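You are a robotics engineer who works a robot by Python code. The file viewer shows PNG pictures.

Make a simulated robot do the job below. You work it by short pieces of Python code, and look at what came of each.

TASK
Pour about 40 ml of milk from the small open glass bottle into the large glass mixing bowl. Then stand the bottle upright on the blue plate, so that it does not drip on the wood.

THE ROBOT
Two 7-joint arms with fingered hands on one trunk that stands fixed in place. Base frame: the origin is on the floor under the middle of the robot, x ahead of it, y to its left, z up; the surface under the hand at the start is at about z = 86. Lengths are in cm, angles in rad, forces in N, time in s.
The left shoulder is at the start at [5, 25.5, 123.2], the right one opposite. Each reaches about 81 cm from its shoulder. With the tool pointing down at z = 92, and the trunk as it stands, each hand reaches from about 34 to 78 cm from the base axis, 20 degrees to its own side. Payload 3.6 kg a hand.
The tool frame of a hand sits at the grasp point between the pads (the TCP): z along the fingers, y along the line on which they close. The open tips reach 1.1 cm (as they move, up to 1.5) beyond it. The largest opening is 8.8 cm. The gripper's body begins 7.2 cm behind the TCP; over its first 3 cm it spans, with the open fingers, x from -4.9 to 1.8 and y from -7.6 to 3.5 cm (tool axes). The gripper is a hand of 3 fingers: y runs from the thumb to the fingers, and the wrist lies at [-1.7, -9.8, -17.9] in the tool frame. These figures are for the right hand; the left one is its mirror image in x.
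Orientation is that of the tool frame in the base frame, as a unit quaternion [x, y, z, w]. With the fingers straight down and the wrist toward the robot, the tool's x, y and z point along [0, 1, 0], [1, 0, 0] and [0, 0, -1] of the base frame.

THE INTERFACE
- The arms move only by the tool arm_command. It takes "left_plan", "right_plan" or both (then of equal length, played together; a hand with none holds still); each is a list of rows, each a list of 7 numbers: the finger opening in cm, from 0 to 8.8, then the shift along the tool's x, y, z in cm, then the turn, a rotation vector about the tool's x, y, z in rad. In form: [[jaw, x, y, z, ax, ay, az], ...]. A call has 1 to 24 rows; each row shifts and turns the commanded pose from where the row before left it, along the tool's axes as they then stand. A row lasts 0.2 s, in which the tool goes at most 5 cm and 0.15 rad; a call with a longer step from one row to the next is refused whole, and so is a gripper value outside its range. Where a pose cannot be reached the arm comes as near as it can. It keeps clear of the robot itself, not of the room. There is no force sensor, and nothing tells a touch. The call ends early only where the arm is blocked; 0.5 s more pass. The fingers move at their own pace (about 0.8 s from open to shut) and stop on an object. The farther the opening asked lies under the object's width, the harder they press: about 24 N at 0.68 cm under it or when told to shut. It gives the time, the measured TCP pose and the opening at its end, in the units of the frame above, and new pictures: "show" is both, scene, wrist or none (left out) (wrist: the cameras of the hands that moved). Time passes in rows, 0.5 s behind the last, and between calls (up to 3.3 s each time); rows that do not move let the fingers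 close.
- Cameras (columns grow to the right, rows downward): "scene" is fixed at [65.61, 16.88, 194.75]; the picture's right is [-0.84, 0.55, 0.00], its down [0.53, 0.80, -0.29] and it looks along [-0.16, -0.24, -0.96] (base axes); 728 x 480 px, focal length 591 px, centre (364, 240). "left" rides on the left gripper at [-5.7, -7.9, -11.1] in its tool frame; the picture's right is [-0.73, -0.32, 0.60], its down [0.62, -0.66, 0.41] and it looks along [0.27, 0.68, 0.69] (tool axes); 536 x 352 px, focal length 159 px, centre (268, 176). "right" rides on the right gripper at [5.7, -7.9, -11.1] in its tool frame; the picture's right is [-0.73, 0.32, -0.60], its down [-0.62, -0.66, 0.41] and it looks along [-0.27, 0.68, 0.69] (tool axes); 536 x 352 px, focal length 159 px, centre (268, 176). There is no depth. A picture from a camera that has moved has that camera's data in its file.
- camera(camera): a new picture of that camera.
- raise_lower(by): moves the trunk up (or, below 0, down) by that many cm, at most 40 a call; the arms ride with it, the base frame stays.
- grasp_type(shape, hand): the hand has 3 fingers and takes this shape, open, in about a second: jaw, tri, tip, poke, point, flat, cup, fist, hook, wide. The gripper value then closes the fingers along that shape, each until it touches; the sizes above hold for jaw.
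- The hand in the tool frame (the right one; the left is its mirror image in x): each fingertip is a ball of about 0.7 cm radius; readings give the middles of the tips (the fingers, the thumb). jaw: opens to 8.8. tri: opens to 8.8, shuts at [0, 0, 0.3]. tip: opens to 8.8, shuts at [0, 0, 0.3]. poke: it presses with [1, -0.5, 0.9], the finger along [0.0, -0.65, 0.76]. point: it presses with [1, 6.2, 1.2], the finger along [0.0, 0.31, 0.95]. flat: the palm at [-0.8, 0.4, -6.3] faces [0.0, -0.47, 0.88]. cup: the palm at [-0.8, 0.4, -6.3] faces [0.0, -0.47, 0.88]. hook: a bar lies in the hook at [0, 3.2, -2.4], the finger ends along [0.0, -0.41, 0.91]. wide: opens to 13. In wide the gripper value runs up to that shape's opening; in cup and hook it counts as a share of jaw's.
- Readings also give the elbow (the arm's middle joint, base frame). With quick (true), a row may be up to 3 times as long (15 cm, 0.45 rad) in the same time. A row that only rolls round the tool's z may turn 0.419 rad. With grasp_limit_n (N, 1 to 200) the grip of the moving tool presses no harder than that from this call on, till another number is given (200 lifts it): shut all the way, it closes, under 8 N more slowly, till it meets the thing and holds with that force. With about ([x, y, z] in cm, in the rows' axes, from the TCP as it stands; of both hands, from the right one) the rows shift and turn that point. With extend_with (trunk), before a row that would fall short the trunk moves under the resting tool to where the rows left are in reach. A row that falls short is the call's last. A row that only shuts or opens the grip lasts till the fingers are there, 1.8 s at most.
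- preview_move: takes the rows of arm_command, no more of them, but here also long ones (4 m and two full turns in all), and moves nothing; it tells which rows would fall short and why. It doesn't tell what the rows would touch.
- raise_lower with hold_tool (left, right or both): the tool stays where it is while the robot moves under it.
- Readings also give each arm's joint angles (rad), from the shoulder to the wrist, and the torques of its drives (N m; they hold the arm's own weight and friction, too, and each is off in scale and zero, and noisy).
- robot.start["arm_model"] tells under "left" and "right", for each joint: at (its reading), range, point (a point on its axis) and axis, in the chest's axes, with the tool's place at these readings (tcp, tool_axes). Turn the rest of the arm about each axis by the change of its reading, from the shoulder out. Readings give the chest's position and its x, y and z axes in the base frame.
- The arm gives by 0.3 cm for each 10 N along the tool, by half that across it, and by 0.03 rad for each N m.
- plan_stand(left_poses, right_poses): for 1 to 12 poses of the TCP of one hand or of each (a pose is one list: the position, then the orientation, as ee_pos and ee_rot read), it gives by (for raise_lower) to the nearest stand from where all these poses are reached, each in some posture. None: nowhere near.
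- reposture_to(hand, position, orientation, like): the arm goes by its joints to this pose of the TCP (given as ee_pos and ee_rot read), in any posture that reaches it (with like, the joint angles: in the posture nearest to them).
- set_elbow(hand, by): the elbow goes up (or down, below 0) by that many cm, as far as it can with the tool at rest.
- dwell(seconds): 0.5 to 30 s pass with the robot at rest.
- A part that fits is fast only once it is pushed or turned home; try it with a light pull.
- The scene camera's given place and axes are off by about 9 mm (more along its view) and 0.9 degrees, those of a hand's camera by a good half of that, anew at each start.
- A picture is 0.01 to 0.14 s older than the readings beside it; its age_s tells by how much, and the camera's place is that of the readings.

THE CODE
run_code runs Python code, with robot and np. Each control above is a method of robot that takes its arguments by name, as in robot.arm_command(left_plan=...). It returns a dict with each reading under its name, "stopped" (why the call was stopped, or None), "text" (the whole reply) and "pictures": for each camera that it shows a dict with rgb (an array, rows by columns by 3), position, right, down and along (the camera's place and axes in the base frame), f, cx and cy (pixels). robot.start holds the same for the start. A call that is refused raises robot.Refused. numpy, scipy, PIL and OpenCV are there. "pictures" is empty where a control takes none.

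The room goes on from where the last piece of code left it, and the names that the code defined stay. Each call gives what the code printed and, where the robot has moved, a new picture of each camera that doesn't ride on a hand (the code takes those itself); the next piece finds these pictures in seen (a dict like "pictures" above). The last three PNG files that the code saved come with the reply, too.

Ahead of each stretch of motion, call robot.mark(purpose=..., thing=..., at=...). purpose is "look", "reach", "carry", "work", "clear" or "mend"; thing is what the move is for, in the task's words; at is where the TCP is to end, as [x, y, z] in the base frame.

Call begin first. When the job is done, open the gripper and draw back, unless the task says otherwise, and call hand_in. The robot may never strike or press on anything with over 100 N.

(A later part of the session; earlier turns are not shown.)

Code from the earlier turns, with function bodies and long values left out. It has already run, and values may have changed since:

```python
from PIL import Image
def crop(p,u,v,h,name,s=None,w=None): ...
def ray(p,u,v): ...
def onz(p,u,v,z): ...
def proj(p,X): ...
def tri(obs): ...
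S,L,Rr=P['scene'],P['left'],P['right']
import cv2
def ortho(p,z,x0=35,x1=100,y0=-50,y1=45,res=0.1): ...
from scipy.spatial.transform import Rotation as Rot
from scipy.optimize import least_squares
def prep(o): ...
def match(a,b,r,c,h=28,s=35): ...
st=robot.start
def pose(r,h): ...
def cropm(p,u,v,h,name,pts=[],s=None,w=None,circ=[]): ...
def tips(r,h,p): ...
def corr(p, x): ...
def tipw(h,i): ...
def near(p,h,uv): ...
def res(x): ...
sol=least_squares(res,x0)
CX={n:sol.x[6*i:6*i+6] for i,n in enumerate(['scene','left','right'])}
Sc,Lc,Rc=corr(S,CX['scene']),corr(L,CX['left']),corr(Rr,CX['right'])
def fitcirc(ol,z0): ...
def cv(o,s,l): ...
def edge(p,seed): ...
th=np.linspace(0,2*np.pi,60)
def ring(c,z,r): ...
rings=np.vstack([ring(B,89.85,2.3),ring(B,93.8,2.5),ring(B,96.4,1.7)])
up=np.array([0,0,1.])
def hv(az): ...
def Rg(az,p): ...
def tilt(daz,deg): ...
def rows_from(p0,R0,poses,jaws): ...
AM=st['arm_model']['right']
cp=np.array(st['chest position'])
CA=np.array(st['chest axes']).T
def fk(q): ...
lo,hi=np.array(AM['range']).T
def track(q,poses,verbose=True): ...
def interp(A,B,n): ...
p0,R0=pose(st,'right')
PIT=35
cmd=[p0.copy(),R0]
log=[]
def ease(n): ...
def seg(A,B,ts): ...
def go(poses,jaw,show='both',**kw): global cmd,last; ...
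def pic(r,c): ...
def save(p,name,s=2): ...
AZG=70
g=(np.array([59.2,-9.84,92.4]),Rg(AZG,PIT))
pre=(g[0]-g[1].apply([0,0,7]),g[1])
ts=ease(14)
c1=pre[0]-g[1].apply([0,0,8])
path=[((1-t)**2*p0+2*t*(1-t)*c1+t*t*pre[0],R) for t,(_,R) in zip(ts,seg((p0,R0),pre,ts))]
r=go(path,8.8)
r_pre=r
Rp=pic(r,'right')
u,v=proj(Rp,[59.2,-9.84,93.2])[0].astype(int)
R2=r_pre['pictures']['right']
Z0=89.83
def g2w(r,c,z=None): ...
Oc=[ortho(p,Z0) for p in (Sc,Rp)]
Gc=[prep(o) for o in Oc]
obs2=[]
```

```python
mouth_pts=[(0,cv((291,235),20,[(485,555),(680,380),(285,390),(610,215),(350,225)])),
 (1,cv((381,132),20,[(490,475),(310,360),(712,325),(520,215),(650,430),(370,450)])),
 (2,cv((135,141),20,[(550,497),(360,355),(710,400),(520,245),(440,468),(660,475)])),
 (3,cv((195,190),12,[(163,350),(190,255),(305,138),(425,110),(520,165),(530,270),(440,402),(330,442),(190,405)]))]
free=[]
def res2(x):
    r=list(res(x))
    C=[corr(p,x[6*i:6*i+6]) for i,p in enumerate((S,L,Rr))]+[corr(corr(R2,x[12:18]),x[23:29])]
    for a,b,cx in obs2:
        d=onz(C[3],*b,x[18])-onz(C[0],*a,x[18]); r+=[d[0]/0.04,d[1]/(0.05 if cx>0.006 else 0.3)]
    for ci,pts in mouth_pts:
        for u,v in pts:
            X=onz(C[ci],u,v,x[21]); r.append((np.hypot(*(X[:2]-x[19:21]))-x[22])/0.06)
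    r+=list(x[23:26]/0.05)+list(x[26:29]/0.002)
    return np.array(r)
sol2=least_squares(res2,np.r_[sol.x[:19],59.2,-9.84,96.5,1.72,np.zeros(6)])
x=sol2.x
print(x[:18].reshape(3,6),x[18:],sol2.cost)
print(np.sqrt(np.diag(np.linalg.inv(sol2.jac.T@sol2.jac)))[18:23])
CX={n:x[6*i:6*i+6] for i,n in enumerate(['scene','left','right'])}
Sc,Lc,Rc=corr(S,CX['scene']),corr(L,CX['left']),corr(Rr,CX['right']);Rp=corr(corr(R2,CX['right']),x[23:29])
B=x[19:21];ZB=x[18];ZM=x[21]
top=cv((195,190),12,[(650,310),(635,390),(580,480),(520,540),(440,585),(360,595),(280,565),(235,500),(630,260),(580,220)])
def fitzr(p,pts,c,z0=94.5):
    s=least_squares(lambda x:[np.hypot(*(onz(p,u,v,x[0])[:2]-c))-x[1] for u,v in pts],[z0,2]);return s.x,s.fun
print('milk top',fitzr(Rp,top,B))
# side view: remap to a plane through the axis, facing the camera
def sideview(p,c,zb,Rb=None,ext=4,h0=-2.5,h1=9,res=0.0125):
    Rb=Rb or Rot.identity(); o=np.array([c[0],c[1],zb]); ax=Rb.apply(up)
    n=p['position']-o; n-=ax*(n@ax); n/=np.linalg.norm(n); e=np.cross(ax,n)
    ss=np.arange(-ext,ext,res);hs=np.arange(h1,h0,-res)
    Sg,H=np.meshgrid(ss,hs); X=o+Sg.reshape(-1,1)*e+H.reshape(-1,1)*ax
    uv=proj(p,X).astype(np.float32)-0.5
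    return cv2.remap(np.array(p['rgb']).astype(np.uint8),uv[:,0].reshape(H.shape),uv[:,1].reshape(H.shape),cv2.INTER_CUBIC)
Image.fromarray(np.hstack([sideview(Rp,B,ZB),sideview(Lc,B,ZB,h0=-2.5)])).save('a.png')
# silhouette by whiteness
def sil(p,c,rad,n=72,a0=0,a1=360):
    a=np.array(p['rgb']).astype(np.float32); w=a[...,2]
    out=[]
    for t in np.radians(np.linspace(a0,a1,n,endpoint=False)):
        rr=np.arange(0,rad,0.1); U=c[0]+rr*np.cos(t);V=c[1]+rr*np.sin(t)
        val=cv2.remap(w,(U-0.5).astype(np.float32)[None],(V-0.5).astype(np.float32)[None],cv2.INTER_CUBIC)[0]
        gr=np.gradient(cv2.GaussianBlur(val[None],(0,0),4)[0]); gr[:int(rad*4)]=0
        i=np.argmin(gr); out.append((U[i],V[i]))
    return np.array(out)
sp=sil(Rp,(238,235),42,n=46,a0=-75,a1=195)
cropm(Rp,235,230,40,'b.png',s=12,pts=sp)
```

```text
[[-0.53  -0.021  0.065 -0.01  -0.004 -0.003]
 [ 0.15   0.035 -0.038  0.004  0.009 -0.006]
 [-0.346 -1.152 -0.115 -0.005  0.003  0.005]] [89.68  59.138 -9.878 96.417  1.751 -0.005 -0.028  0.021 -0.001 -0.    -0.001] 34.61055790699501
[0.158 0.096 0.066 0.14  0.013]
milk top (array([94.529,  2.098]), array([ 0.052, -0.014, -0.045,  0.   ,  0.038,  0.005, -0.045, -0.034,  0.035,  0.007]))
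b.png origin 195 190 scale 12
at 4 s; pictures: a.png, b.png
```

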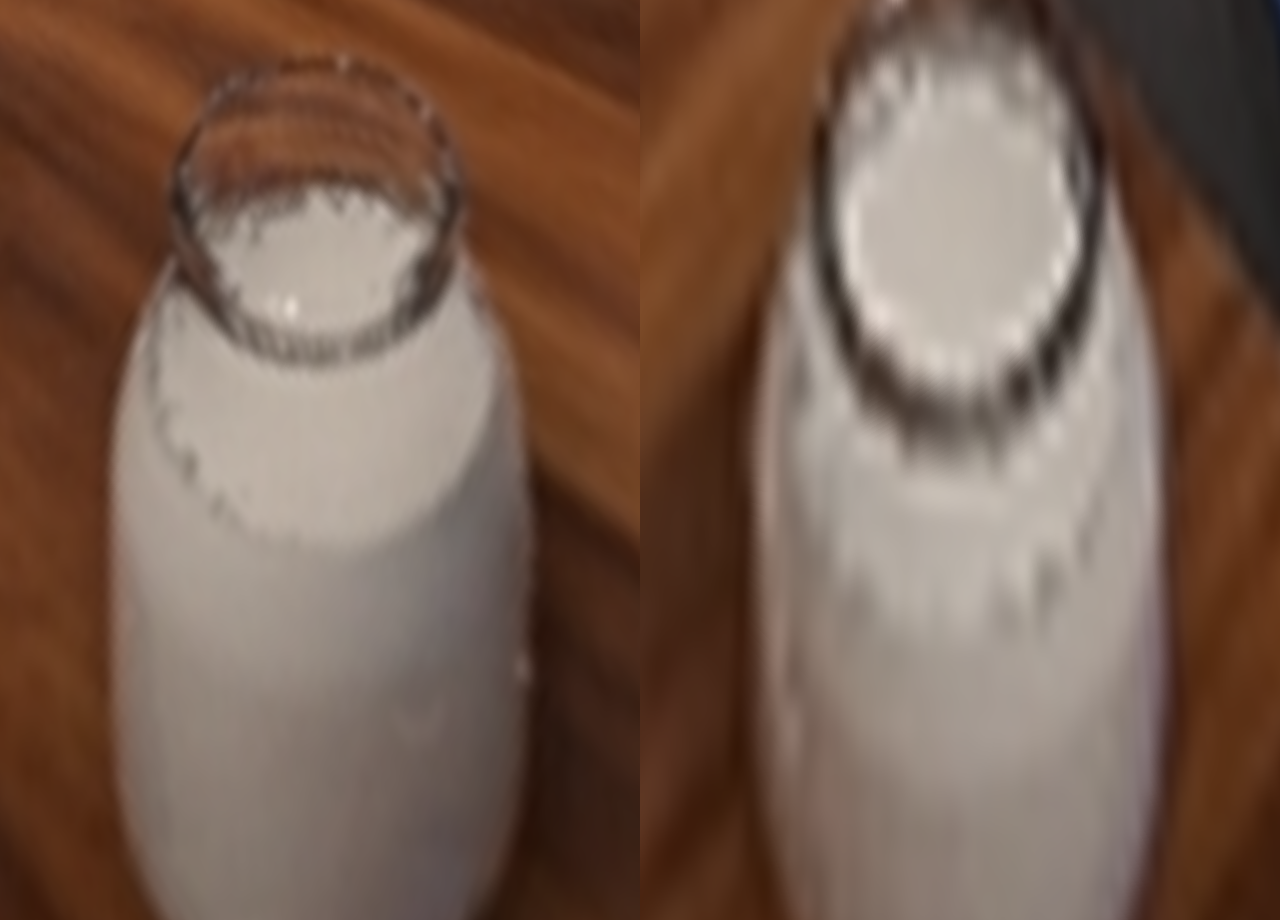

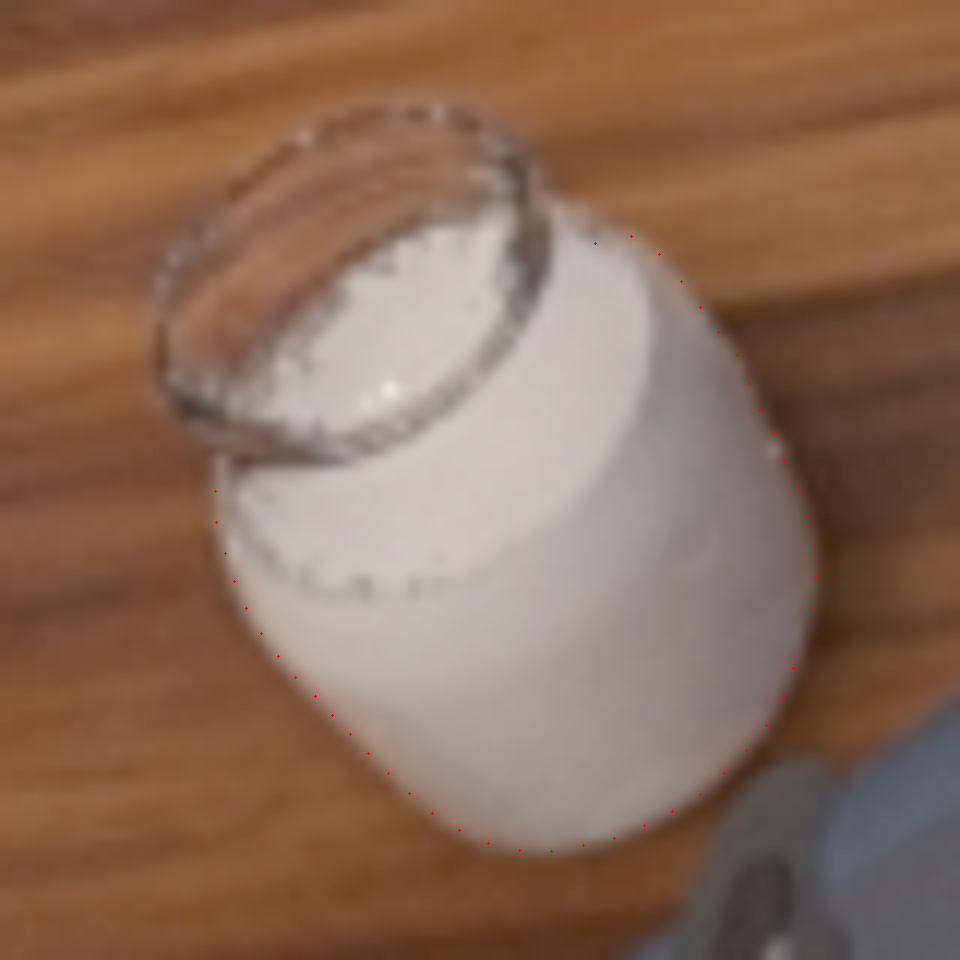

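```python
hs=np.arange(-0.4,5.4,0.2)
def env(p,pts,B,ZB):
    D=np.array([[np.hypot(*(onz(p,u,v,ZB+h)[:2]-B)) for h in hs] for u,v in pts]);return D
D=env(Rp,sp[1:-1],B,ZB)
n=len(D)
for i,h in enumerate(hs): print(round(h,1),D[:n//2,i].min().round(2),D[n//2:,i].min().round(2))
# rings of shading changes
print('shoulder start',fitzr(Rp,cv((195,190),12,[(400,705),(500,680),(580,630),(650,550),(700,450)]),B,93))
print('neck',fitzr(Rp,cv((195,190),12,[(240,462),(330,462),(450,405),(520,330),(548,240),(430,215),(340,275),(260,345)]),B,95.5))
def cavity(prof,res=0.04):
    prof=np.array(prof);H=prof[-1,0]
    xs=np.arange(-3,3,res)+res/2; zs=np.arange(prof[0,0],H,res)+res/2
    X,Z=np.meshgrid(xs,zs);Rr_=np.interp(Z,prof[:,0],prof[:,1])
    W=2*np.sqrt(np.clip(Rr_**2-X**2,0,None))*res*res
    return X,Z,W,prof
def Vtilt(cav,deg,head=0):
    X,Z,W,prof=cav;t=np.radians(deg)
    hh=Z*np.cos(t)-X*np.sin(t)
    m=prof[:,0]>5
    lip=(prof[m,0]*np.cos(t)-prof[m,1]*np.sin(t)).max()
    return W[hh<lip+head].sum()
def Vlev(cav,h): return (cav[2]*np.clip((h-cav[1])/0.04+0.5,0,1)).sum()
prof=[(0.15,2.25),(0.5,2.5),(1,2.54),(3.2,2.54),(4.0,2.42),(4.85,2.1),(5.5,1.72),(5.9,1.62),(6.8,1.62)]
cav=cavity(prof);V0=Vlev(cav,4.85);print('V0',V0)
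for d in range(40,92,4): print(d,round(V0-Vtilt(cav,d),1),round(V0-Vtilt(cav,d,0.15),1))
```

```text
-0.4 2.0 2.0
-0.2 2.12 2.11
0.0 2.23 2.22
0.2 2.34 2.33
0.4 2.44 2.44
0.6 2.5 2.52
0.8 2.53 2.54
1.0 2.53 2.54
1.2 2.53 2.56
1.4 2.54 2.56
1.6 2.56 2.56
1.8 2.55 2.56
2.0 2.55 2.56
2.2 2.55 2.56
2.4 2.57 2.57
2.6 2.58 2.56
2.8 2.59 2.56
3.0 2.58 2.55
3.2 2.56 2.56
3.4 2.55 2.56
3.6 2.52 2.55
3.8 2.51 2.54
4.0 2.49 2.51
4.2 2.47 2.47
4.4 2.4 2.4
4.6 2.34 2.35
4.8 2.3 2.29
5.0 2.27 2.24
5.2 2.26 2.2
5.4 2.26 2.19
shoulder start (array([93.7  ,  2.598]), array([ 0.085,  0.073,  0.03 , -0.07 , -0.119]))
neck (array([95.413,  1.36 ]), array([ 0.366, -0.001, -0.219, -0.102,  0.202, -0.036, -0.276,  0.066]))
V0 89.86282314614263
40 -3.9 -6.3
44 -0.4 -3.1
48 3.9 0.9
52 9.1 5.7
56 15.5 11.6
60 23.1 18.8
64 31.6 27.1
68 40.0 35.6
72 48.2 43.9
76 56.0 51.9
80 63.3 59.4
84 70.2 66.5
88 76.4 73.1
at 4 s; pictures: none, as the robot has not moved
```

```python
err=pose(r_pre,'right')[0]-cmd[0]
gp=np.array([B[0],B[1],ZB+2.65])-hv(AZG)*0.2
g=(gp-err*0.8,Rg(AZG,PIT))
robot.mark(purpose='reach',thing='small open glass bottle',at=gp.tolist())
path=seg(tuple(cmd),g,ease(6))
r=go(path+[g,g],list(np.linspace(8.8,7.8,6))+[7.8,0],grasp_limit_n=14)
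print(r['right_fingertips'],r['right_joint torques'])
r_g=r
Rg_=pic(r,'right'); save(Rg_,'a.png')
u,v=proj(Rg_,[B[0],B[1],93.2])[0].astype(int)
rings=np.vstack([ring(B,ZB+0.15,2.3),ring(B,94.53,2.1),ring(B,ZM,1.75)])
cropm(Rg_,u,v,55,'b.png',pts=proj(Rg_,rings))
cropm(pic(r,'scene'),316,245,45,'c.png',pts=proj(Sc,rings))
```

```text
t 7.0 stopped None pos [ 59.1  -10.03  92.3 ] err [-0.15  0.18  0.09] roterr [-0.18 -0.   -0.22] w 4.73 q [0.581, 0.478, -0.724, 1.656, 0.372, -0.67, 1.513]
[[0.98, 2.92, 0.36], [-1.08, 2.91, 0.44], [-0.07, -3.44, 0.18]] [11.66, 2.02, 6.57, 4.87, -0.2, 0.82, -0.06]
b.png origin 213 157 scale 8
c.png origin 271 200 scale 10
at 7 s; pictures: scene, a.png, b.png, c.png
```

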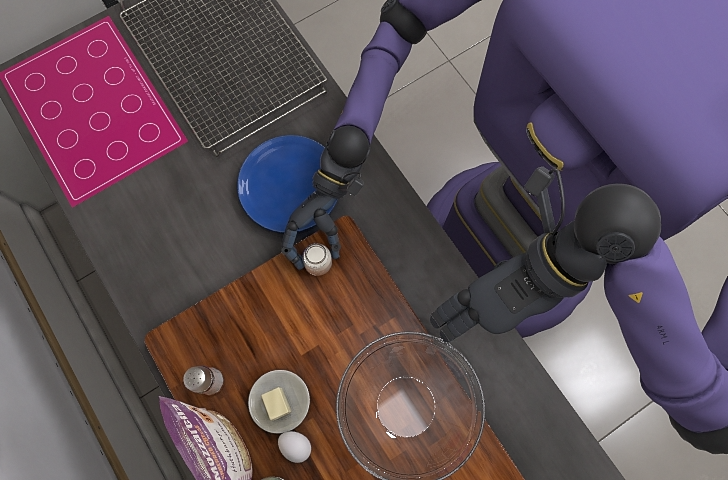

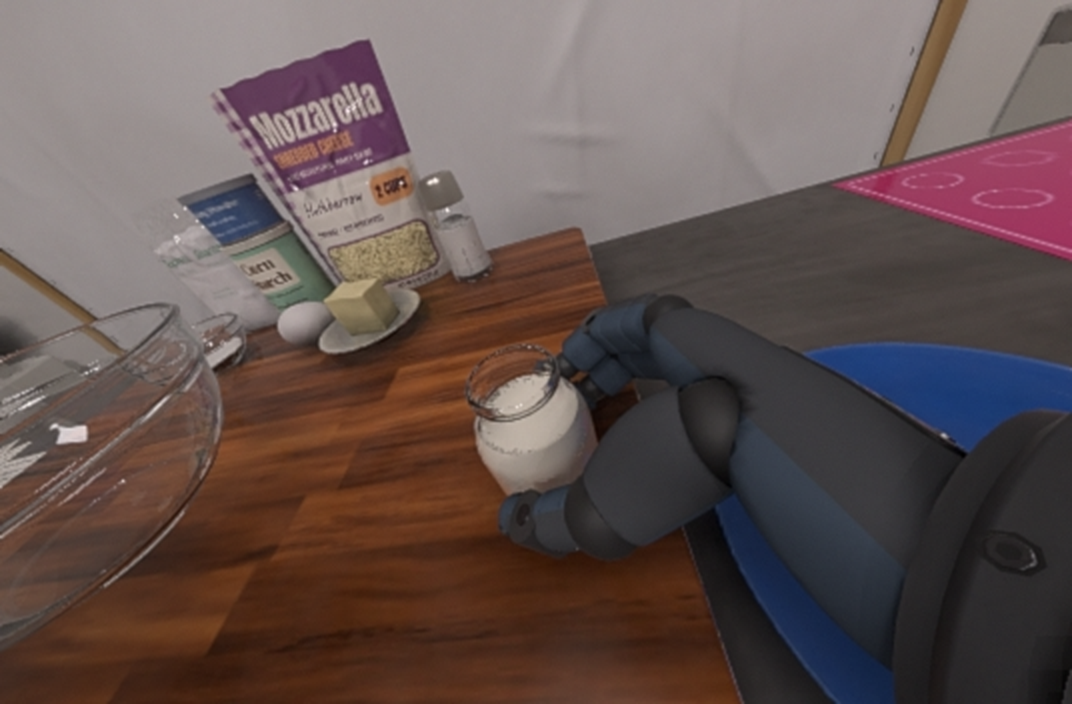

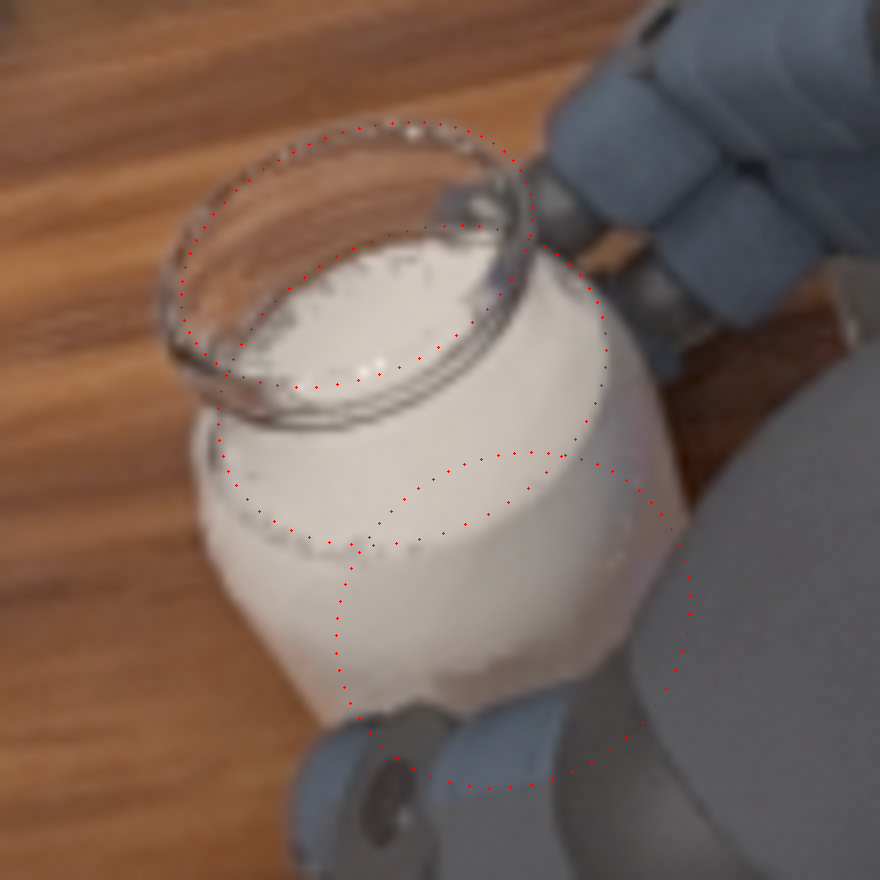

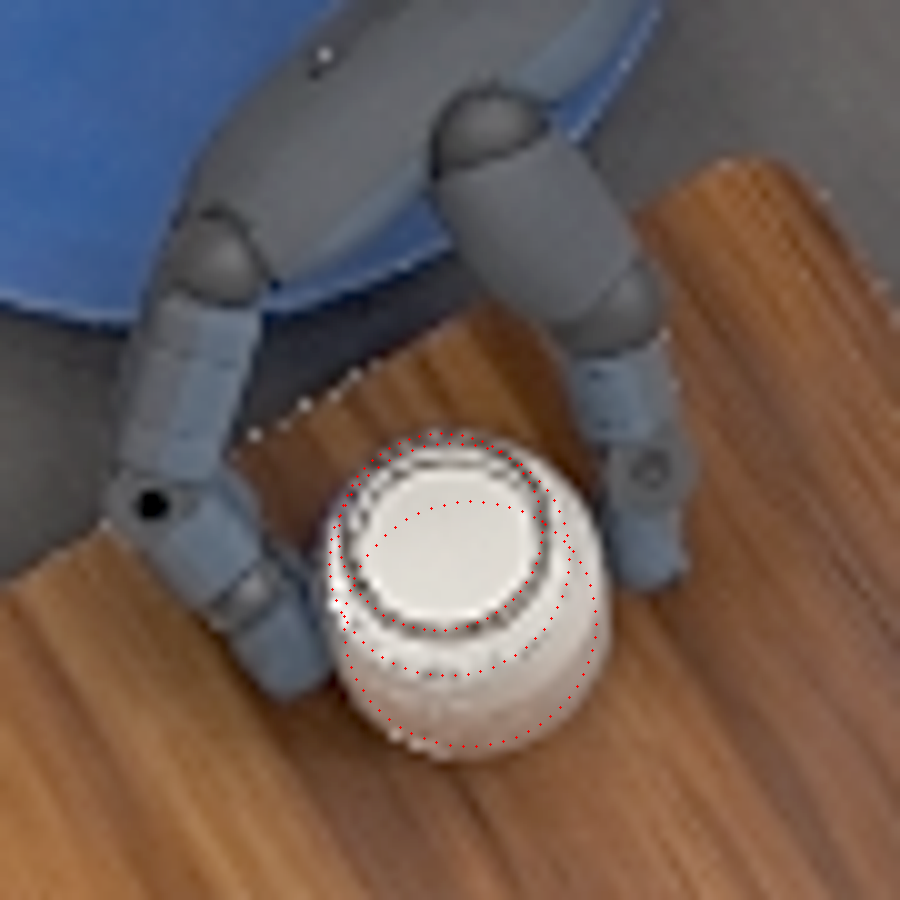

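```python
mp=cv((213,157),8,[(168,320),(200,225),(285,155),(413,132),(500,175),(522,250),(470,335),(380,398),(290,412),(215,385)])
tp=cv((213,157),8,[(210,450),(240,510),(300,547),(375,553),(470,528),(560,465),(603,380),(595,305),(560,265)])
def fitc(p,pts,z):
    s=least_squares(lambda x:[np.hypot(*(onz(p,u,v,z)[:2]-x[:2]))-x[2] for u,v in pts],[*B,2]);return s.x,np.abs(s.fun).max()
print('mouth',fitc(Rg_,mp,ZM),'top',fitc(Rg_,tp,94.53))
B2=B+(fitc(Rg_,tp,94.53)[0][:2]-B)*0.8
tg,Rgm=pose(r_g,'right')
b_t=Rgm.inv().apply(np.r_[B2,ZB]-tg)   # bottle's base in tool frame
ax_t=Rgm.inv().apply(up)
print(b_t,ax_t)
sph=[((1,2.9,.4),.9),((-1,2.9,.4),.9),((1,4.8,-2.5),1.1),((-1,4.8,-2.5),1.1),((1,3.5,-6),1.2),((-1,3.5,-6),1.2),((0,-3.4,.2),1),((0,-4.6,-1.8),1.2),((0,-4.8,-4.5),1.6),((0,-3,-8),1.7),
 ((-4.7,1.5,-6),.3),((-4.9,3.5,-7.2),0),((-4.9,-2,-7.2),0),((-4.9,-7.6,-10.2),0),((1.8,-7.6,-10.2),0),((-1.7,-5.5,-12.2),4.2),((-1.7,-9.8,-17.9),5),((5.7,-7.9,-11.1),2.5),((4,-10,-15),2.5)]
e1=np.cross(ax_t,[0,1,0]);e1/=np.linalg.norm(e1);e2=np.cross(ax_t,e1)
for t in np.linspace(0,2*np.pi,12,endpoint=False): sph.append((tuple(b_t+2.6*(np.cos(t)*e1+np.sin(t)*e2)),0))
SP=np.array([s[0] for s in sph]);SR=np.array([s[1] for s in sph])
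BW=np.array([59.9,19.85])
bprof=np.array([(np.interp(t,range(6),[0,5,8,10,11,11.5]),np.interp(t,range(6),[90.3,90.3,92.3,95.5,98,99.9])) for t in np.linspace(0,5,60)])
lt,lR=pose(st,'left');LP=lt+lR.apply([[1,5.1,.3],[-1,5.1,.3],[0,-5.1,0]])
def clear(p,R):
    X=p+R.apply(SP);rr=np.hypot(*(X[:,:2]-BW).T)
    d=np.hypot(rr[:,None]-bprof[:,0],X[:,2:3]-bprof[:,1]).min(1)-SR
    dl=(np.linalg.norm(X[:,None]-LP,axis=2).min(1)-SR-1).min()
    return round(d.min(),1),int(d.argmin()),round(dl,1)
AZP,DAZ=78,124
Rup=Rot.from_euler('z',AZP-AZG,degrees=True)*Rgm
lip_t=b_t+Rup.inv().apply(up*6.75+hv(DAZ)*1.7)
def pourpose(deg,lip):
    R=tilt(DAZ,deg)*Rup; return (np.array(lip)-R.apply(lip_t),R)
def lipat(deg):
    return np.r_[BW-hv(DAZ)[:2]*0.5,np.interp(deg,[0,30,45,70],[108,104.5,103,102])]
q=np.array(r_g['right_joint angles']);A=(tg,Rgm)
for deg in [0,20,35,45,55,65,75]:
    k=pourpose(deg,lipat(deg));o=track(q,interp(A,k,4));q=o[-1][0];A=k
    print(deg,k[0].round(1),clear(*k),q.round(2),o[-1][2][3].round(0),o[-1][2][5].round(0))
```

```text
mouth (array([58.978, -9.757,  1.79 ]), np.float64(0.07934239976759039)) top (array([59.077, -9.815,  2.13 ]), np.float64(0.025191746235538215))
[-2.035 -0.083  1.661] [ 0.817  0.001 -0.576]
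0 [ 61.2  17.8 103.9] (np.float64(3.6), 10, np.float64(8.0)) [ 0.99 -0.21 -0.85  1.13  0.2  -0.84  1.56] [ 30. -17. 106.] [ 48.   5. 113.]
20 [ 61.9  16.8 102.4] (np.float64(4.1), 10, np.float64(10.4)) [ 1.03 -0.21 -0.98  1.11  0.01 -0.9   1.51] [ 30. -17. 107.] [ 47.   6. 112.]
35 [ 62.3  16.1 101.7] (np.float64(3.8), 27, np.float64(10.8)) [ 1.06 -0.21 -1.07  1.09 -0.13 -0.94  1.47] [ 31. -16. 108.] [ 46.   8. 111.]
45 [ 62.5  15.9 101.4] (np.float64(3.5), 27, np.float64(11.1)) [ 1.08 -0.23 -1.14  1.07 -0.22 -0.97  1.44] [ 31. -16. 108.] [ 45.   9. 110.]
55 [ 62.6  15.7 101.8] (np.float64(3.7), 25, np.float64(11.2)) [ 1.1  -0.24 -1.21  1.05 -0.3  -1.01  1.4 ] [ 31. -15. 109.] [ 45.  10. 110.]
65 [ 62.7  15.6 102.2] (np.float64(2.9), 17, np.float64(11.6)) [ 1.12 -0.26 -1.28  1.02 -0.37 -1.05  1.35] [ 31. -15. 109.] [ 44.  11. 109.]
75 [ 62.6  15.7 102.8] (np.float64(1.6), 17, np.float64(12.1)) [ 1.15 -0.28 -1.35  0.99 -0.44 -1.08  1.3 ] [ 31. -14. 110.] [ 43.  12. 109.]
at 7 s; pictures: none, as the robot has not moved
```

```python
DAZ=119
lip_t=b_t+Rup.inv().apply(up*6.75+hv(DAZ)*1.7)
def lipat(deg):
    return np.r_[BW-hv(DAZ)[:2]*0.5,np.interp(deg,[0,30,45,70],[108,105,103.5,102.4])]
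eP=tg-cmd[0]; eR=Rgm*cmd[1].inv()
def tocmd(k): return (k[0]-eP,eR.inv()*k[1])
T1=32
end=pourpose(T1,lipat(T1))
N=22
ts=ease(N)
C=[tg,tg+[0,0,13],np.array([59.5,-2,110]),end[0]+[-0.5,-6,4],end[0]]
from math import comb
def bez(C,t): n=len(C)-1; return sum(comb(n,i)*(1-t)**(n-i)*t**i*np.array(C[i],float) for i in range(n+1))
def ss(x): x=np.clip(x,0,1); return x*x*(3-2*x)
path=[]
for i,t in enumerate(ts):
    R=tilt(DAZ,T1*ss((i+1-13)/(N-13)))*Rot.from_euler('z',(AZP-AZG)*ss((t-0.1)/0.7),degrees=True)*Rgm
    path.append((bez(C,t),R))
    print(path[-1][0].round(1),clear(*path[-1]),round(T1*ss((i+1-13)/(N-13))))
print([clear(*pourpose(d,lipat(d))) for d in (45,60,70,75)])
rows=np.array(rows_from(cmd[0],cmd[1],[tocmd(k) for k in path],[0]*N))
print(np.linalg.norm(rows[:,1:4],axis=1).max(),np.linalg.norm(rows[:,4:],axis=1).max())
ok=min(clear(*k)[0] for k in path)>1.8 and np.linalg.norm(rows[:,4:],axis=1).max()<0.149
print(ok)
if ok:
    robot.mark(purpose='carry',thing='small open glass bottle, to over the mixing bowl',at=end[0].tolist())
    r=go([tocmd(k) for k in path],0)
    print(r['right_fingertips'])
    r_32=r
    p=pic(r,'right');save(p,'a.png');cropm(p,268,212,55,'b.png')
    save(pic(r,'left'),'c.png') if 'left' in r['pictures'] else None
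```

```text
[ 59.1 -10.   92.6] (np.float64(17.7), 6, np.float64(30.8)) 0
[ 59.1 -10.   93.3] (np.float64(17.4), 6, np.float64(30.3)) 0
[59.1 -9.9 94.5] (np.float64(17.1), 6, np.float64(29.5)) 0
[59.1 -9.7 96.1] (np.float64(16.5), 6, np.float64(28.3)) 0
[59.1 -9.3 97.9] (np.float64(15.6), 20, np.float64(27.0)) 0
[59.2 -8.7 99.8] (np.float64(14.6), 20, np.float64(25.4)) 0
[ 59.3  -7.7 101.6] (np.float64(13.3), 20, np.float64(23.7)) 0
[ 59.4  -6.4 103.3] (np.float64(12.0), 20, np.float64(21.8)) 0
[ 59.6  -4.7 104.7] (np.float64(10.5), 20, np.float64(19.8)) 0
[ 59.8  -2.6 105.7] (np.float64(8.9), 20, np.float64(17.7)) 0
[ 60.   -0.4 106.3] (np.float64(7.1), 20, np.float64(15.5)) 0
[ 60.3   2.1 106.6] (np.float64(5.4), 20, np.float64(13.4)) 0
[ 60.6   4.5 106.4] (np.float64(4.1), 20, np.float64(11.5)) 0
[ 60.9   6.9 106.1] (np.float64(3.5), 21, np.float64(9.9)) 1
[ 61.1   9.1 105.5] (np.float64(2.9), 23, np.float64(8.6)) 4
[ 61.4  11.  104.8] (np.float64(2.5), 24, np.float64(8.1)) 8
[ 61.6  12.7 104.2] (np.float64(2.5), 25, np.float64(8.4)) 13
[ 61.7  14.  103.5] (np.float64(2.9), 26, np.float64(9.3)) 19
[ 61.8  14.9 103. ] (np.float64(3.4), 26, np.float64(9.7)) 24
[ 61.9  15.6 102.6] (np.float64(3.8), 26, np.float64(9.7)) 28
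[ 61.9  15.9 102.4] (np.float64(4.0), 26, np.float64(9.5)) 31
[ 61.9  16.1 102.3] (np.float64(4.1), 26, np.float64(9.5)) 32
[(np.float64(3.7), 26, np.float64(9.4)), (np.float64(3.9), 29, np.float64(9.4)), (np.float64(3.3), 17, np.float64(9.9)), (np.float64(2.8), 17, np.float64(10.1))]
2.481635336393093 0.09270116411141353
True
t 12.5 stopped None pos [ 61.73  15.99 102.13] err [-0.35  0.1  -0.08] roterr [ 0.01  0.14 -0.  ] w 3.93 q [1.278, -0.126, -1.386, 1.143, 0.152, -0.998, 1.731]
[[1.0, 2.44, 0.45], [-0.98, 2.48, 0.39], [-0.1, -3.24, 0.23]]
b.png origin 213 157 scale 8
at 13 s; pictures: scene, a.png, b.png
```

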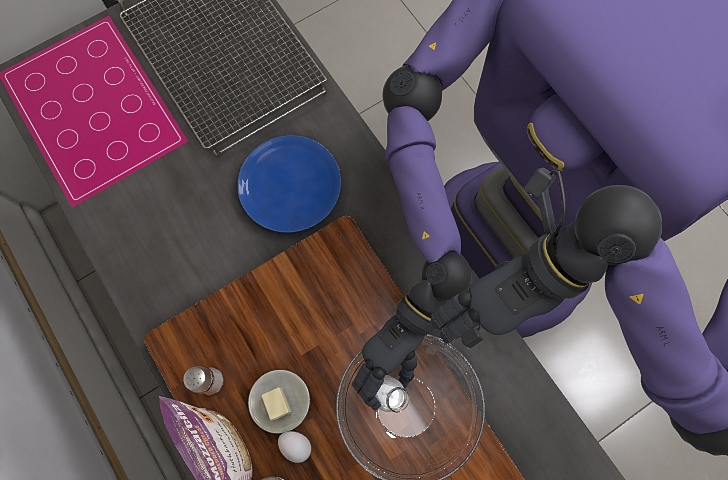

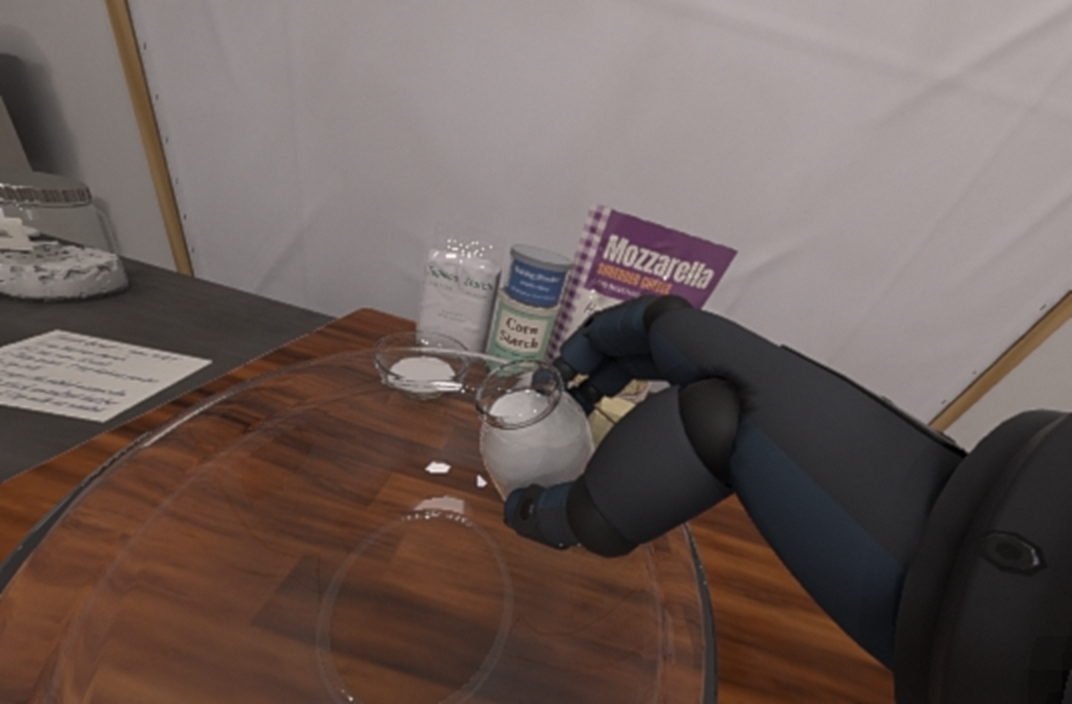

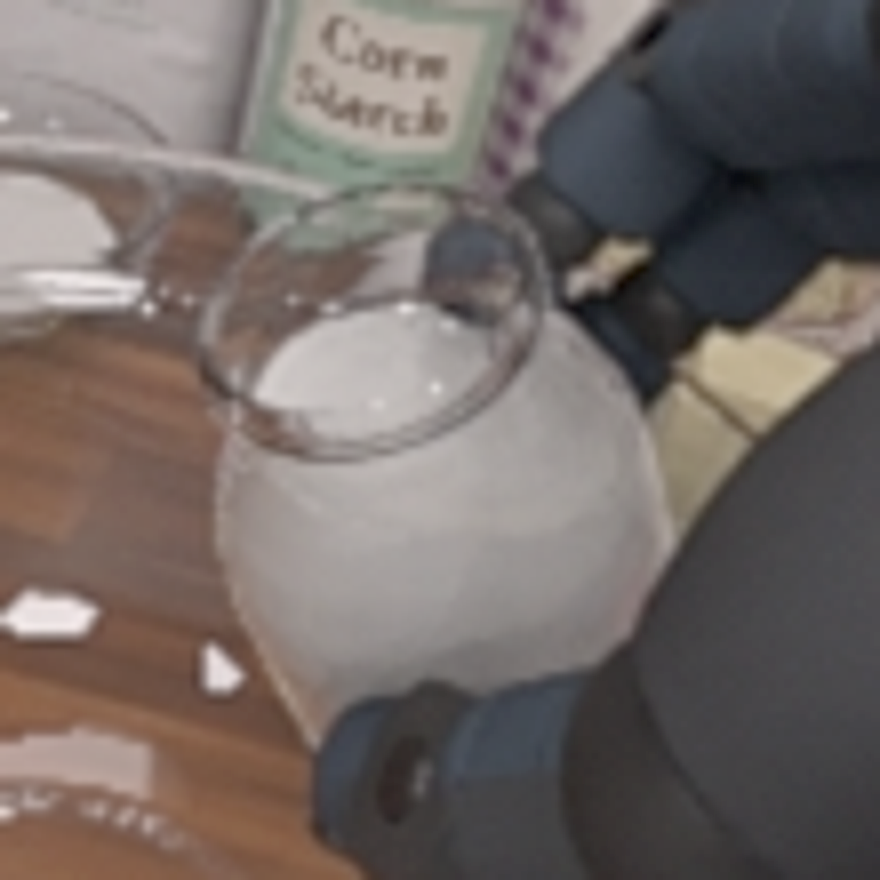

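```python
rr=robot.camera(camera='right'); print({k:rr.get(k) for k in ['time','right_width','right_fingertips','right_ee_pos']})
PR=pic(rr,'right'); PL=pic(robot.camera(camera='left'),'left'); PS=pic(robot.camera(camera='scene'),'scene')
t3,R3=pose(r_32,'right')
def bring(base,ax,h,r):
    e1=np.cross(ax,[0.3,1,0.1]);e1/=np.linalg.norm(e1);e2=np.cross(ax,e1)
    return base+ax*h+r*(np.cos(th)[:,None]*e1+np.sin(th)[:,None]*e2)
def brings(t,R,b=None,a=None):
    base=t+R.apply(b_t if b is None else b);ax=R.apply(ax_t if a is None else a)
    return np.vstack([bring(base,ax,6.74,1.75),bring(base,ax,0.5,2.5),bring(base,ax,3.7,2.55)])
X=brings(t3,R3)
cropm(PR,268,212,55,'a.png',pts=proj(PR,X))
cropm(PS,390,390,40,'b.png',pts=proj(PS,X))
u,v=proj(PL,t3)[0].astype(int)
cropm(PL,u,v,35,'c.png',pts=proj(PL,X))
```

```text
{'time': None, 'right_width': None, 'right_fingertips': None, 'right_ee_pos': None}
a.png origin 213 157 scale 8
b.png origin 350 350 scale 11
c.png origin 264 163 scale 12
at 13 s; pictures: a.png, b.png, c.png
```

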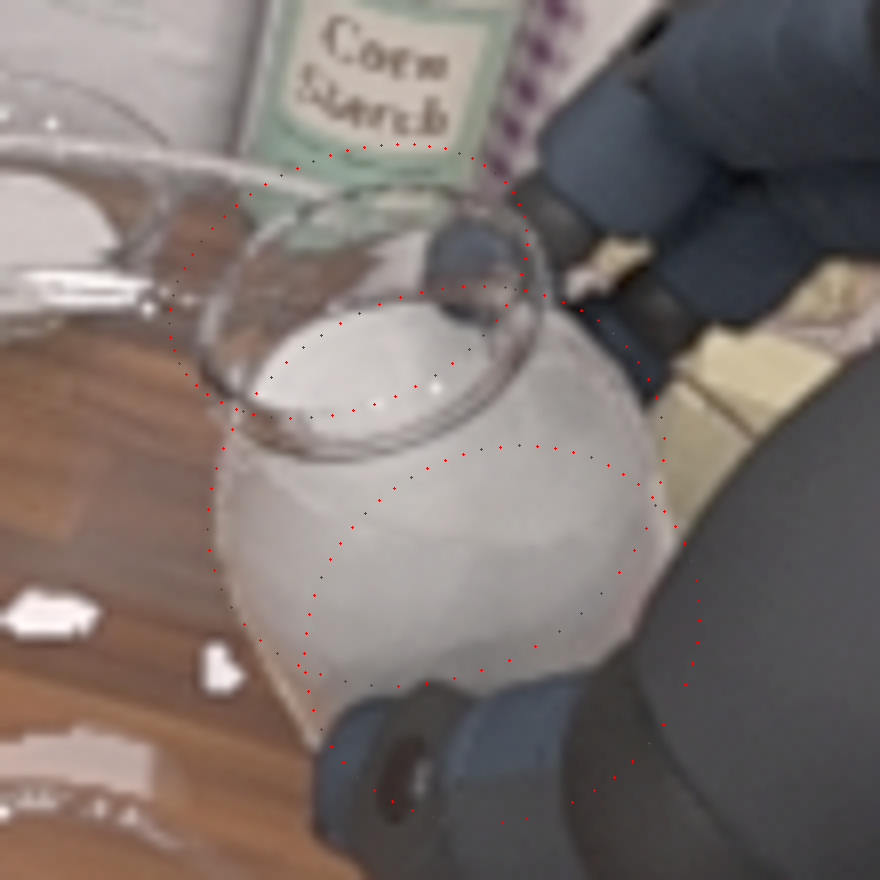

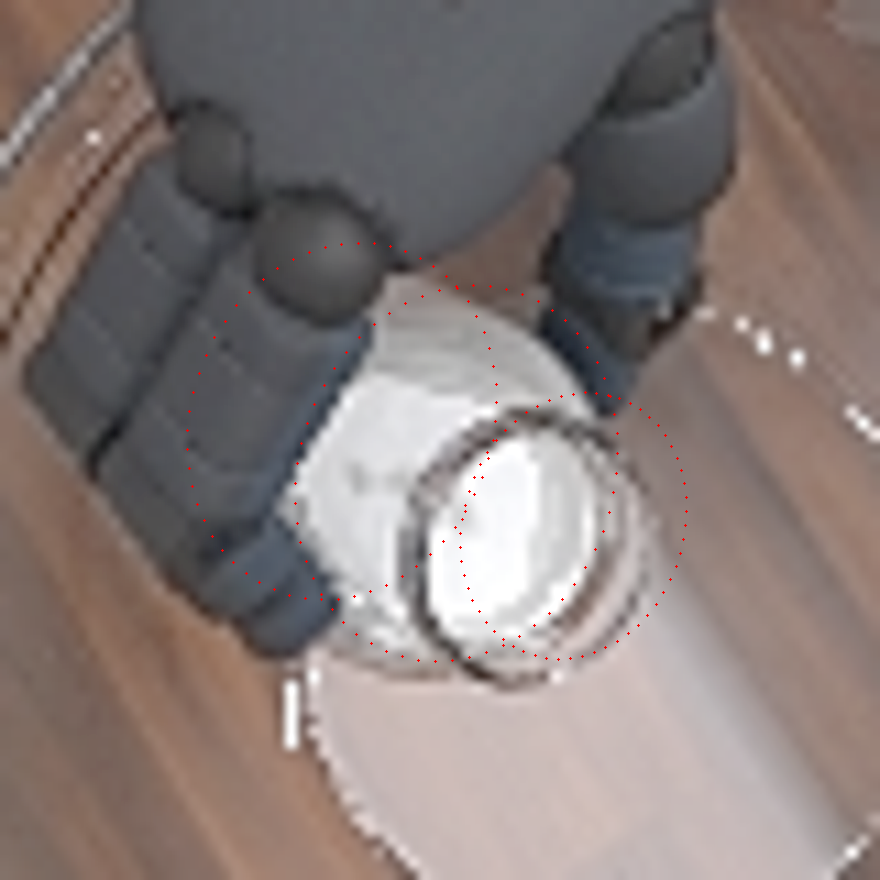

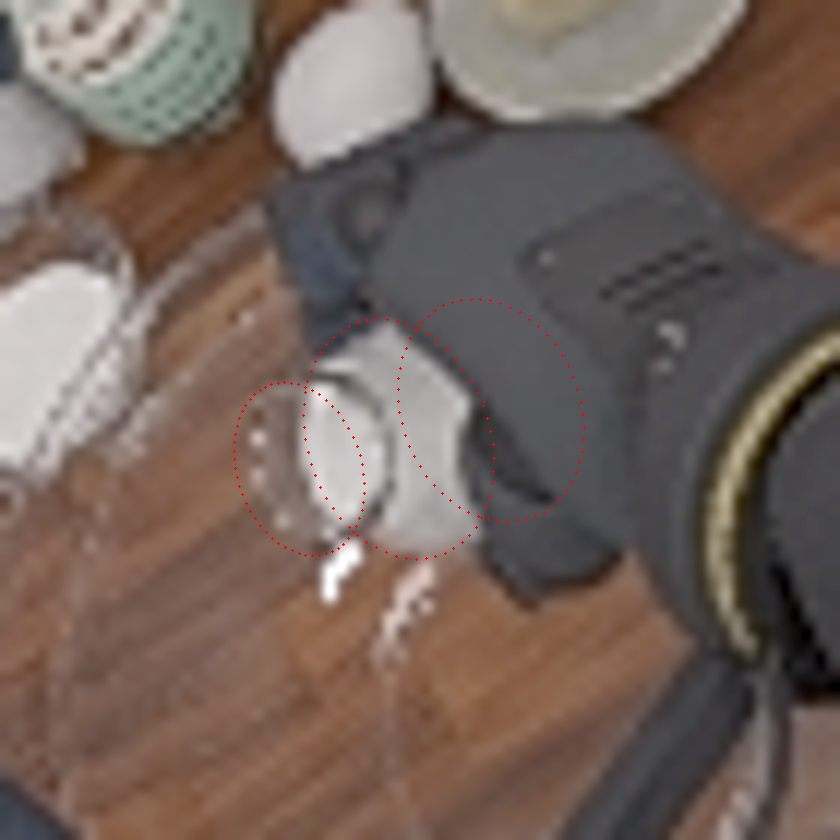

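```python
def ringres(p,pts,c,ax,r):
    o=[]
    for u,v in pts:
        O_,d=ray(p,u,v);X=O_+d*((c-O_)@ax)/(d@ax); o.append(np.linalg.norm(X-c)-r)
    return np.array(o)
oprof=np.array([(0,2.2),(0.3,2.4),(0.7,2.55),(3.5,2.56),(4.2,2.45),(4.85,2.13),(5.5,1.75),(5.9,1.7),(6.7,1.75)])
def silres(p,pts,base,ax,hmax=4.85):
    H=np.linspace(0.1,hmax,60);o=[]
    for u,v in pts:
        O_,d=ray(p,u,v);s=((base-O_)@ax+H)/(d@ax);X=O_+s[:,None]*d
        o.append((np.linalg.norm(X-base-H[:,None]*ax,axis=1)-np.interp(H,*oprof.T)).min())
    return np.array(o)
def fitbottle(t,R,data,b0,a0,verbose=True):
    def un(x):
        a=Rot.from_rotvec(x[3]*e1+x[4]*e2).apply(a0); return b0+x[:3],a
    def r(x):
        b,a=un(x);base=t+R.apply(b);ax=R.apply(a);o=[]
        for kind,p,pts,sg in data:
            o+=list((ringres(p,pts,base+ax*6.72,ax,1.77) if kind=='m' else silres(p,pts,base,ax))/sg)
        return np.r_[o,x[:3]/1.5,x[3:]/0.2]
    s=least_squares(r,np.zeros(5),diff_step=None);b,a=un(s.x)
    ax=R.apply(a)
    if verbose: print('b',b,'a',a,'mid',b+a*2.6,'turn',np.degrees(np.arccos(np.clip(a@ax_t,-1,1))).round(1),'tilt',np.degrees(np.arccos(ax[2])).round(1),'az',np.degrees(np.arctan2(ax[1],ax[0])).round(0),'cost',round(s.cost,1),'sd',np.sqrt(np.diag(np.linalg.inv(s.jac.T@s.jac))))
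    return b,a
o8=(213,157)
sil0=cv(o8,8,[(195,440),(200,520),(230,590),(280,665),(320,720),(683,505),(660,410),(630,335)])
print('at grasp');bg,ag=fitbottle(tg,Rgm,[('m',Rg_,mp,0.05),('s',Rg_,sil0,0.04),('m',pic(r_g,'scene'),cv((271,200),10,[(450,435),(348,535),(450,630),(546,535),(520,600),(380,465)]),0.15)],b_t,ax_t)
m1=cv(o8,8,[(203,345),(235,260),(320,200),(420,187),(510,215),(543,285),(505,370),(420,425),(320,445),(240,410)])
s1=cv(o8,8,[(218,500),(222,570),(255,650),(310,735),(672,530),(650,430),(600,350)])
mS=cv((350,350),11,[(530,413),(418,540),(440,640),(510,686),(600,640),(642,530),(600,440),(450,460)])
mL=cv((264,163),12,[(258,437),(262,475),(283,518),(345,535),(388,470),(370,400),(320,372)])
print('now');b1,a1=fitbottle(t3,R3,[('m',PR,m1,0.05),('s',PR,s1,0.04),('m',PS,mS,0.15),('m',PL,mL,0.2)],b_t,ax_t)
fitbottle(t3,R3,[('m',PR,m1,0.05),('s',PR,s1,0.04)],b_t,ax_t)
X=brings(t3,R3,b1,a1)
cropm(PR,268,212,55,'a.png',pts=proj(PR,X))
cropm(PS,390,390,40,'b.png',pts=proj(PS,X),circ=tips(r_32,'right',PS))
for nm,(b,a,r_) in {'grasp':(bg,ag,r_g),'now':(b1,a1,r_32)}.items():
    for tp_ in r_['right_fingertips']:
        d=np.array(tp_)-b;h=d@a;rad=d-h*a;print(nm,'h',h.round(2),'r',np.linalg.norm(rad).round(2),rad)
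```

```text
at grasp
b [-1.936 -0.087  1.704] a [ 0.809 -0.022 -0.587] mid [ 0.168 -0.144  0.177] turn 1.5 tilt 1.5 az -169.0 cost 5.3 sd [0.032 0.056 0.058 0.008 0.008]
now
b [-2.484 -0.003  2.429] a [ 0.798  0.037 -0.601] mid [-0.408  0.093  0.866] turn 2.7 tilt 29.1 az 118.0 cost 12.6 sd [0.032 0.064 0.061 0.009 0.009]
b [-2.472 -0.03   2.408] a [ 0.797  0.039 -0.603] mid [-0.4    0.071  0.839] turn 2.9 tilt 28.9 az 118.0 cost 4.9 sd [0.034 0.071 0.075 0.009 0.009]
a.png origin 213 157 scale 8
b.png origin 350 350 scale 11
grasp h 3.08 r 3.14 [0.422 3.075 0.466]
grasp h 1.37 r 3.07 [-0.252  3.027 -0.46 ]
grasp h 2.48 r 3.3 [-0.14  -3.298 -0.069]
now h 4.06 r 2.35 [0.242 2.293 0.462]
now h 2.52 r 2.5 [-0.506  2.39  -0.525]
now h 3.11 r 3.37 [-0.095 -3.351 -0.332]
at 13 s; pictures: a.png, b.png
```

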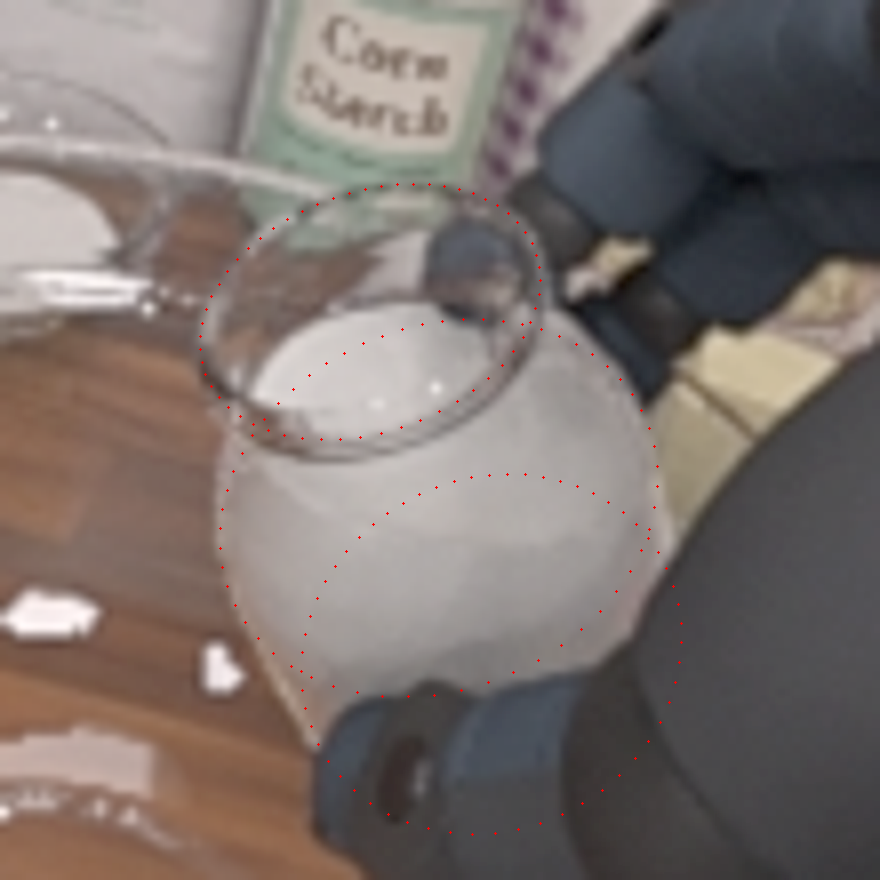

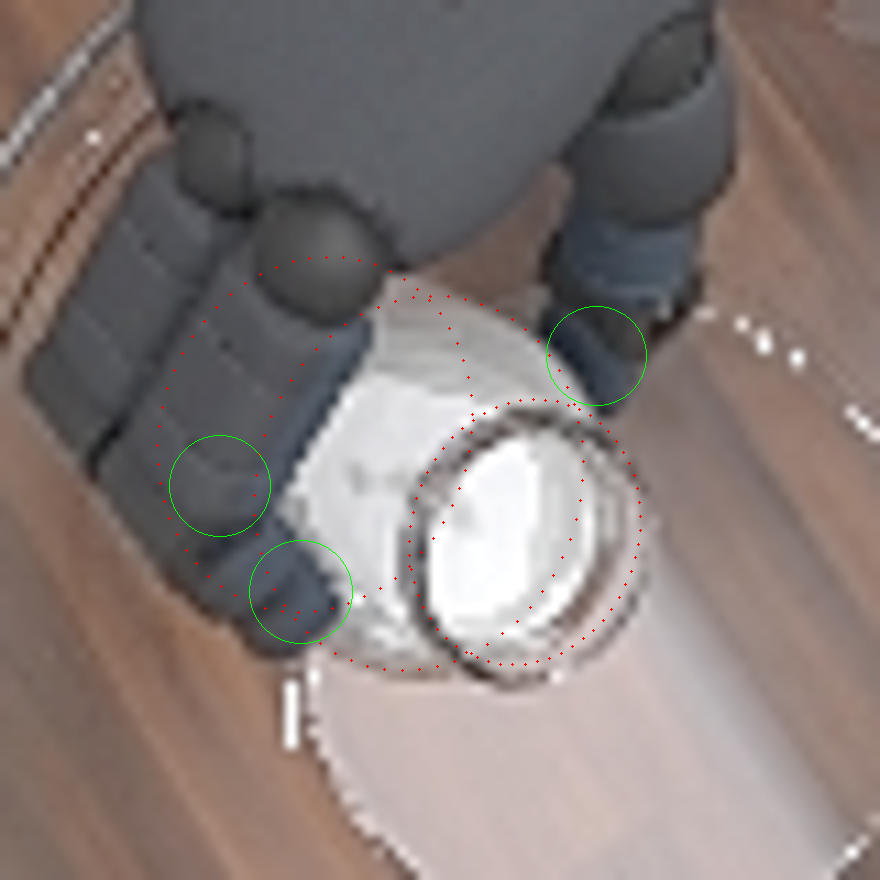

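```python
def shift(pa,pb,box=(240,182,282,212)):
    a=cv2.cvtColor(np.array(pa['rgb']).astype(np.uint8),cv2.COLOR_RGB2GRAY).astype(np.float32)
    b=cv2.cvtColor(np.array(pb['rgb']).astype(np.uint8),cv2.COLOR_RGB2GRAY).astype(np.float32)
    x0,y0,x1,y1=box
    W=np.array([[1,0,x0],[0,1,y0]],np.float32)
    _,W=cv2.findTransformECC(a[y0:y1,x0:x1].copy(),b,W,cv2.MOTION_TRANSLATION)
    return W[:,2]-[x0,y0]
print(shift(r_32['pictures']['right'],PR), rr['text'])
d=robot.dwell(seconds=1)
print(d['time'],d['right_width'],d['right_fingertips'],d['right_ee_pos'],d['right_ee_rot'])
PR2=pic(robot.camera(camera='right'),'right')
print(shift(PR,PR2),shift(PR,PR2,(238,205,262,240)))
cropm(PR2,275,205,40,'a.png',circ=tips(d,'right',PR2))
cropm(Rg_,275,205,40,'b.png',circ=tips(r_g,'right',Rg_))
```

```text
[-0.119 -0.03 ] taken
14.2 3.93 [[1.0, 2.44, 0.45], [-0.98, 2.48, 0.39], [-0.1, -3.24, 0.23]] [61.72, 16.02, 102.14] [0.684, 0.663, 0.303, -0.039]
[ 0.006 -0.022] [0.327 0.04 ]
a.png origin 235 165 scale 11
b.png origin 235 165 scale 11
at 14 s; pictures: scene, a.png, b.png
```

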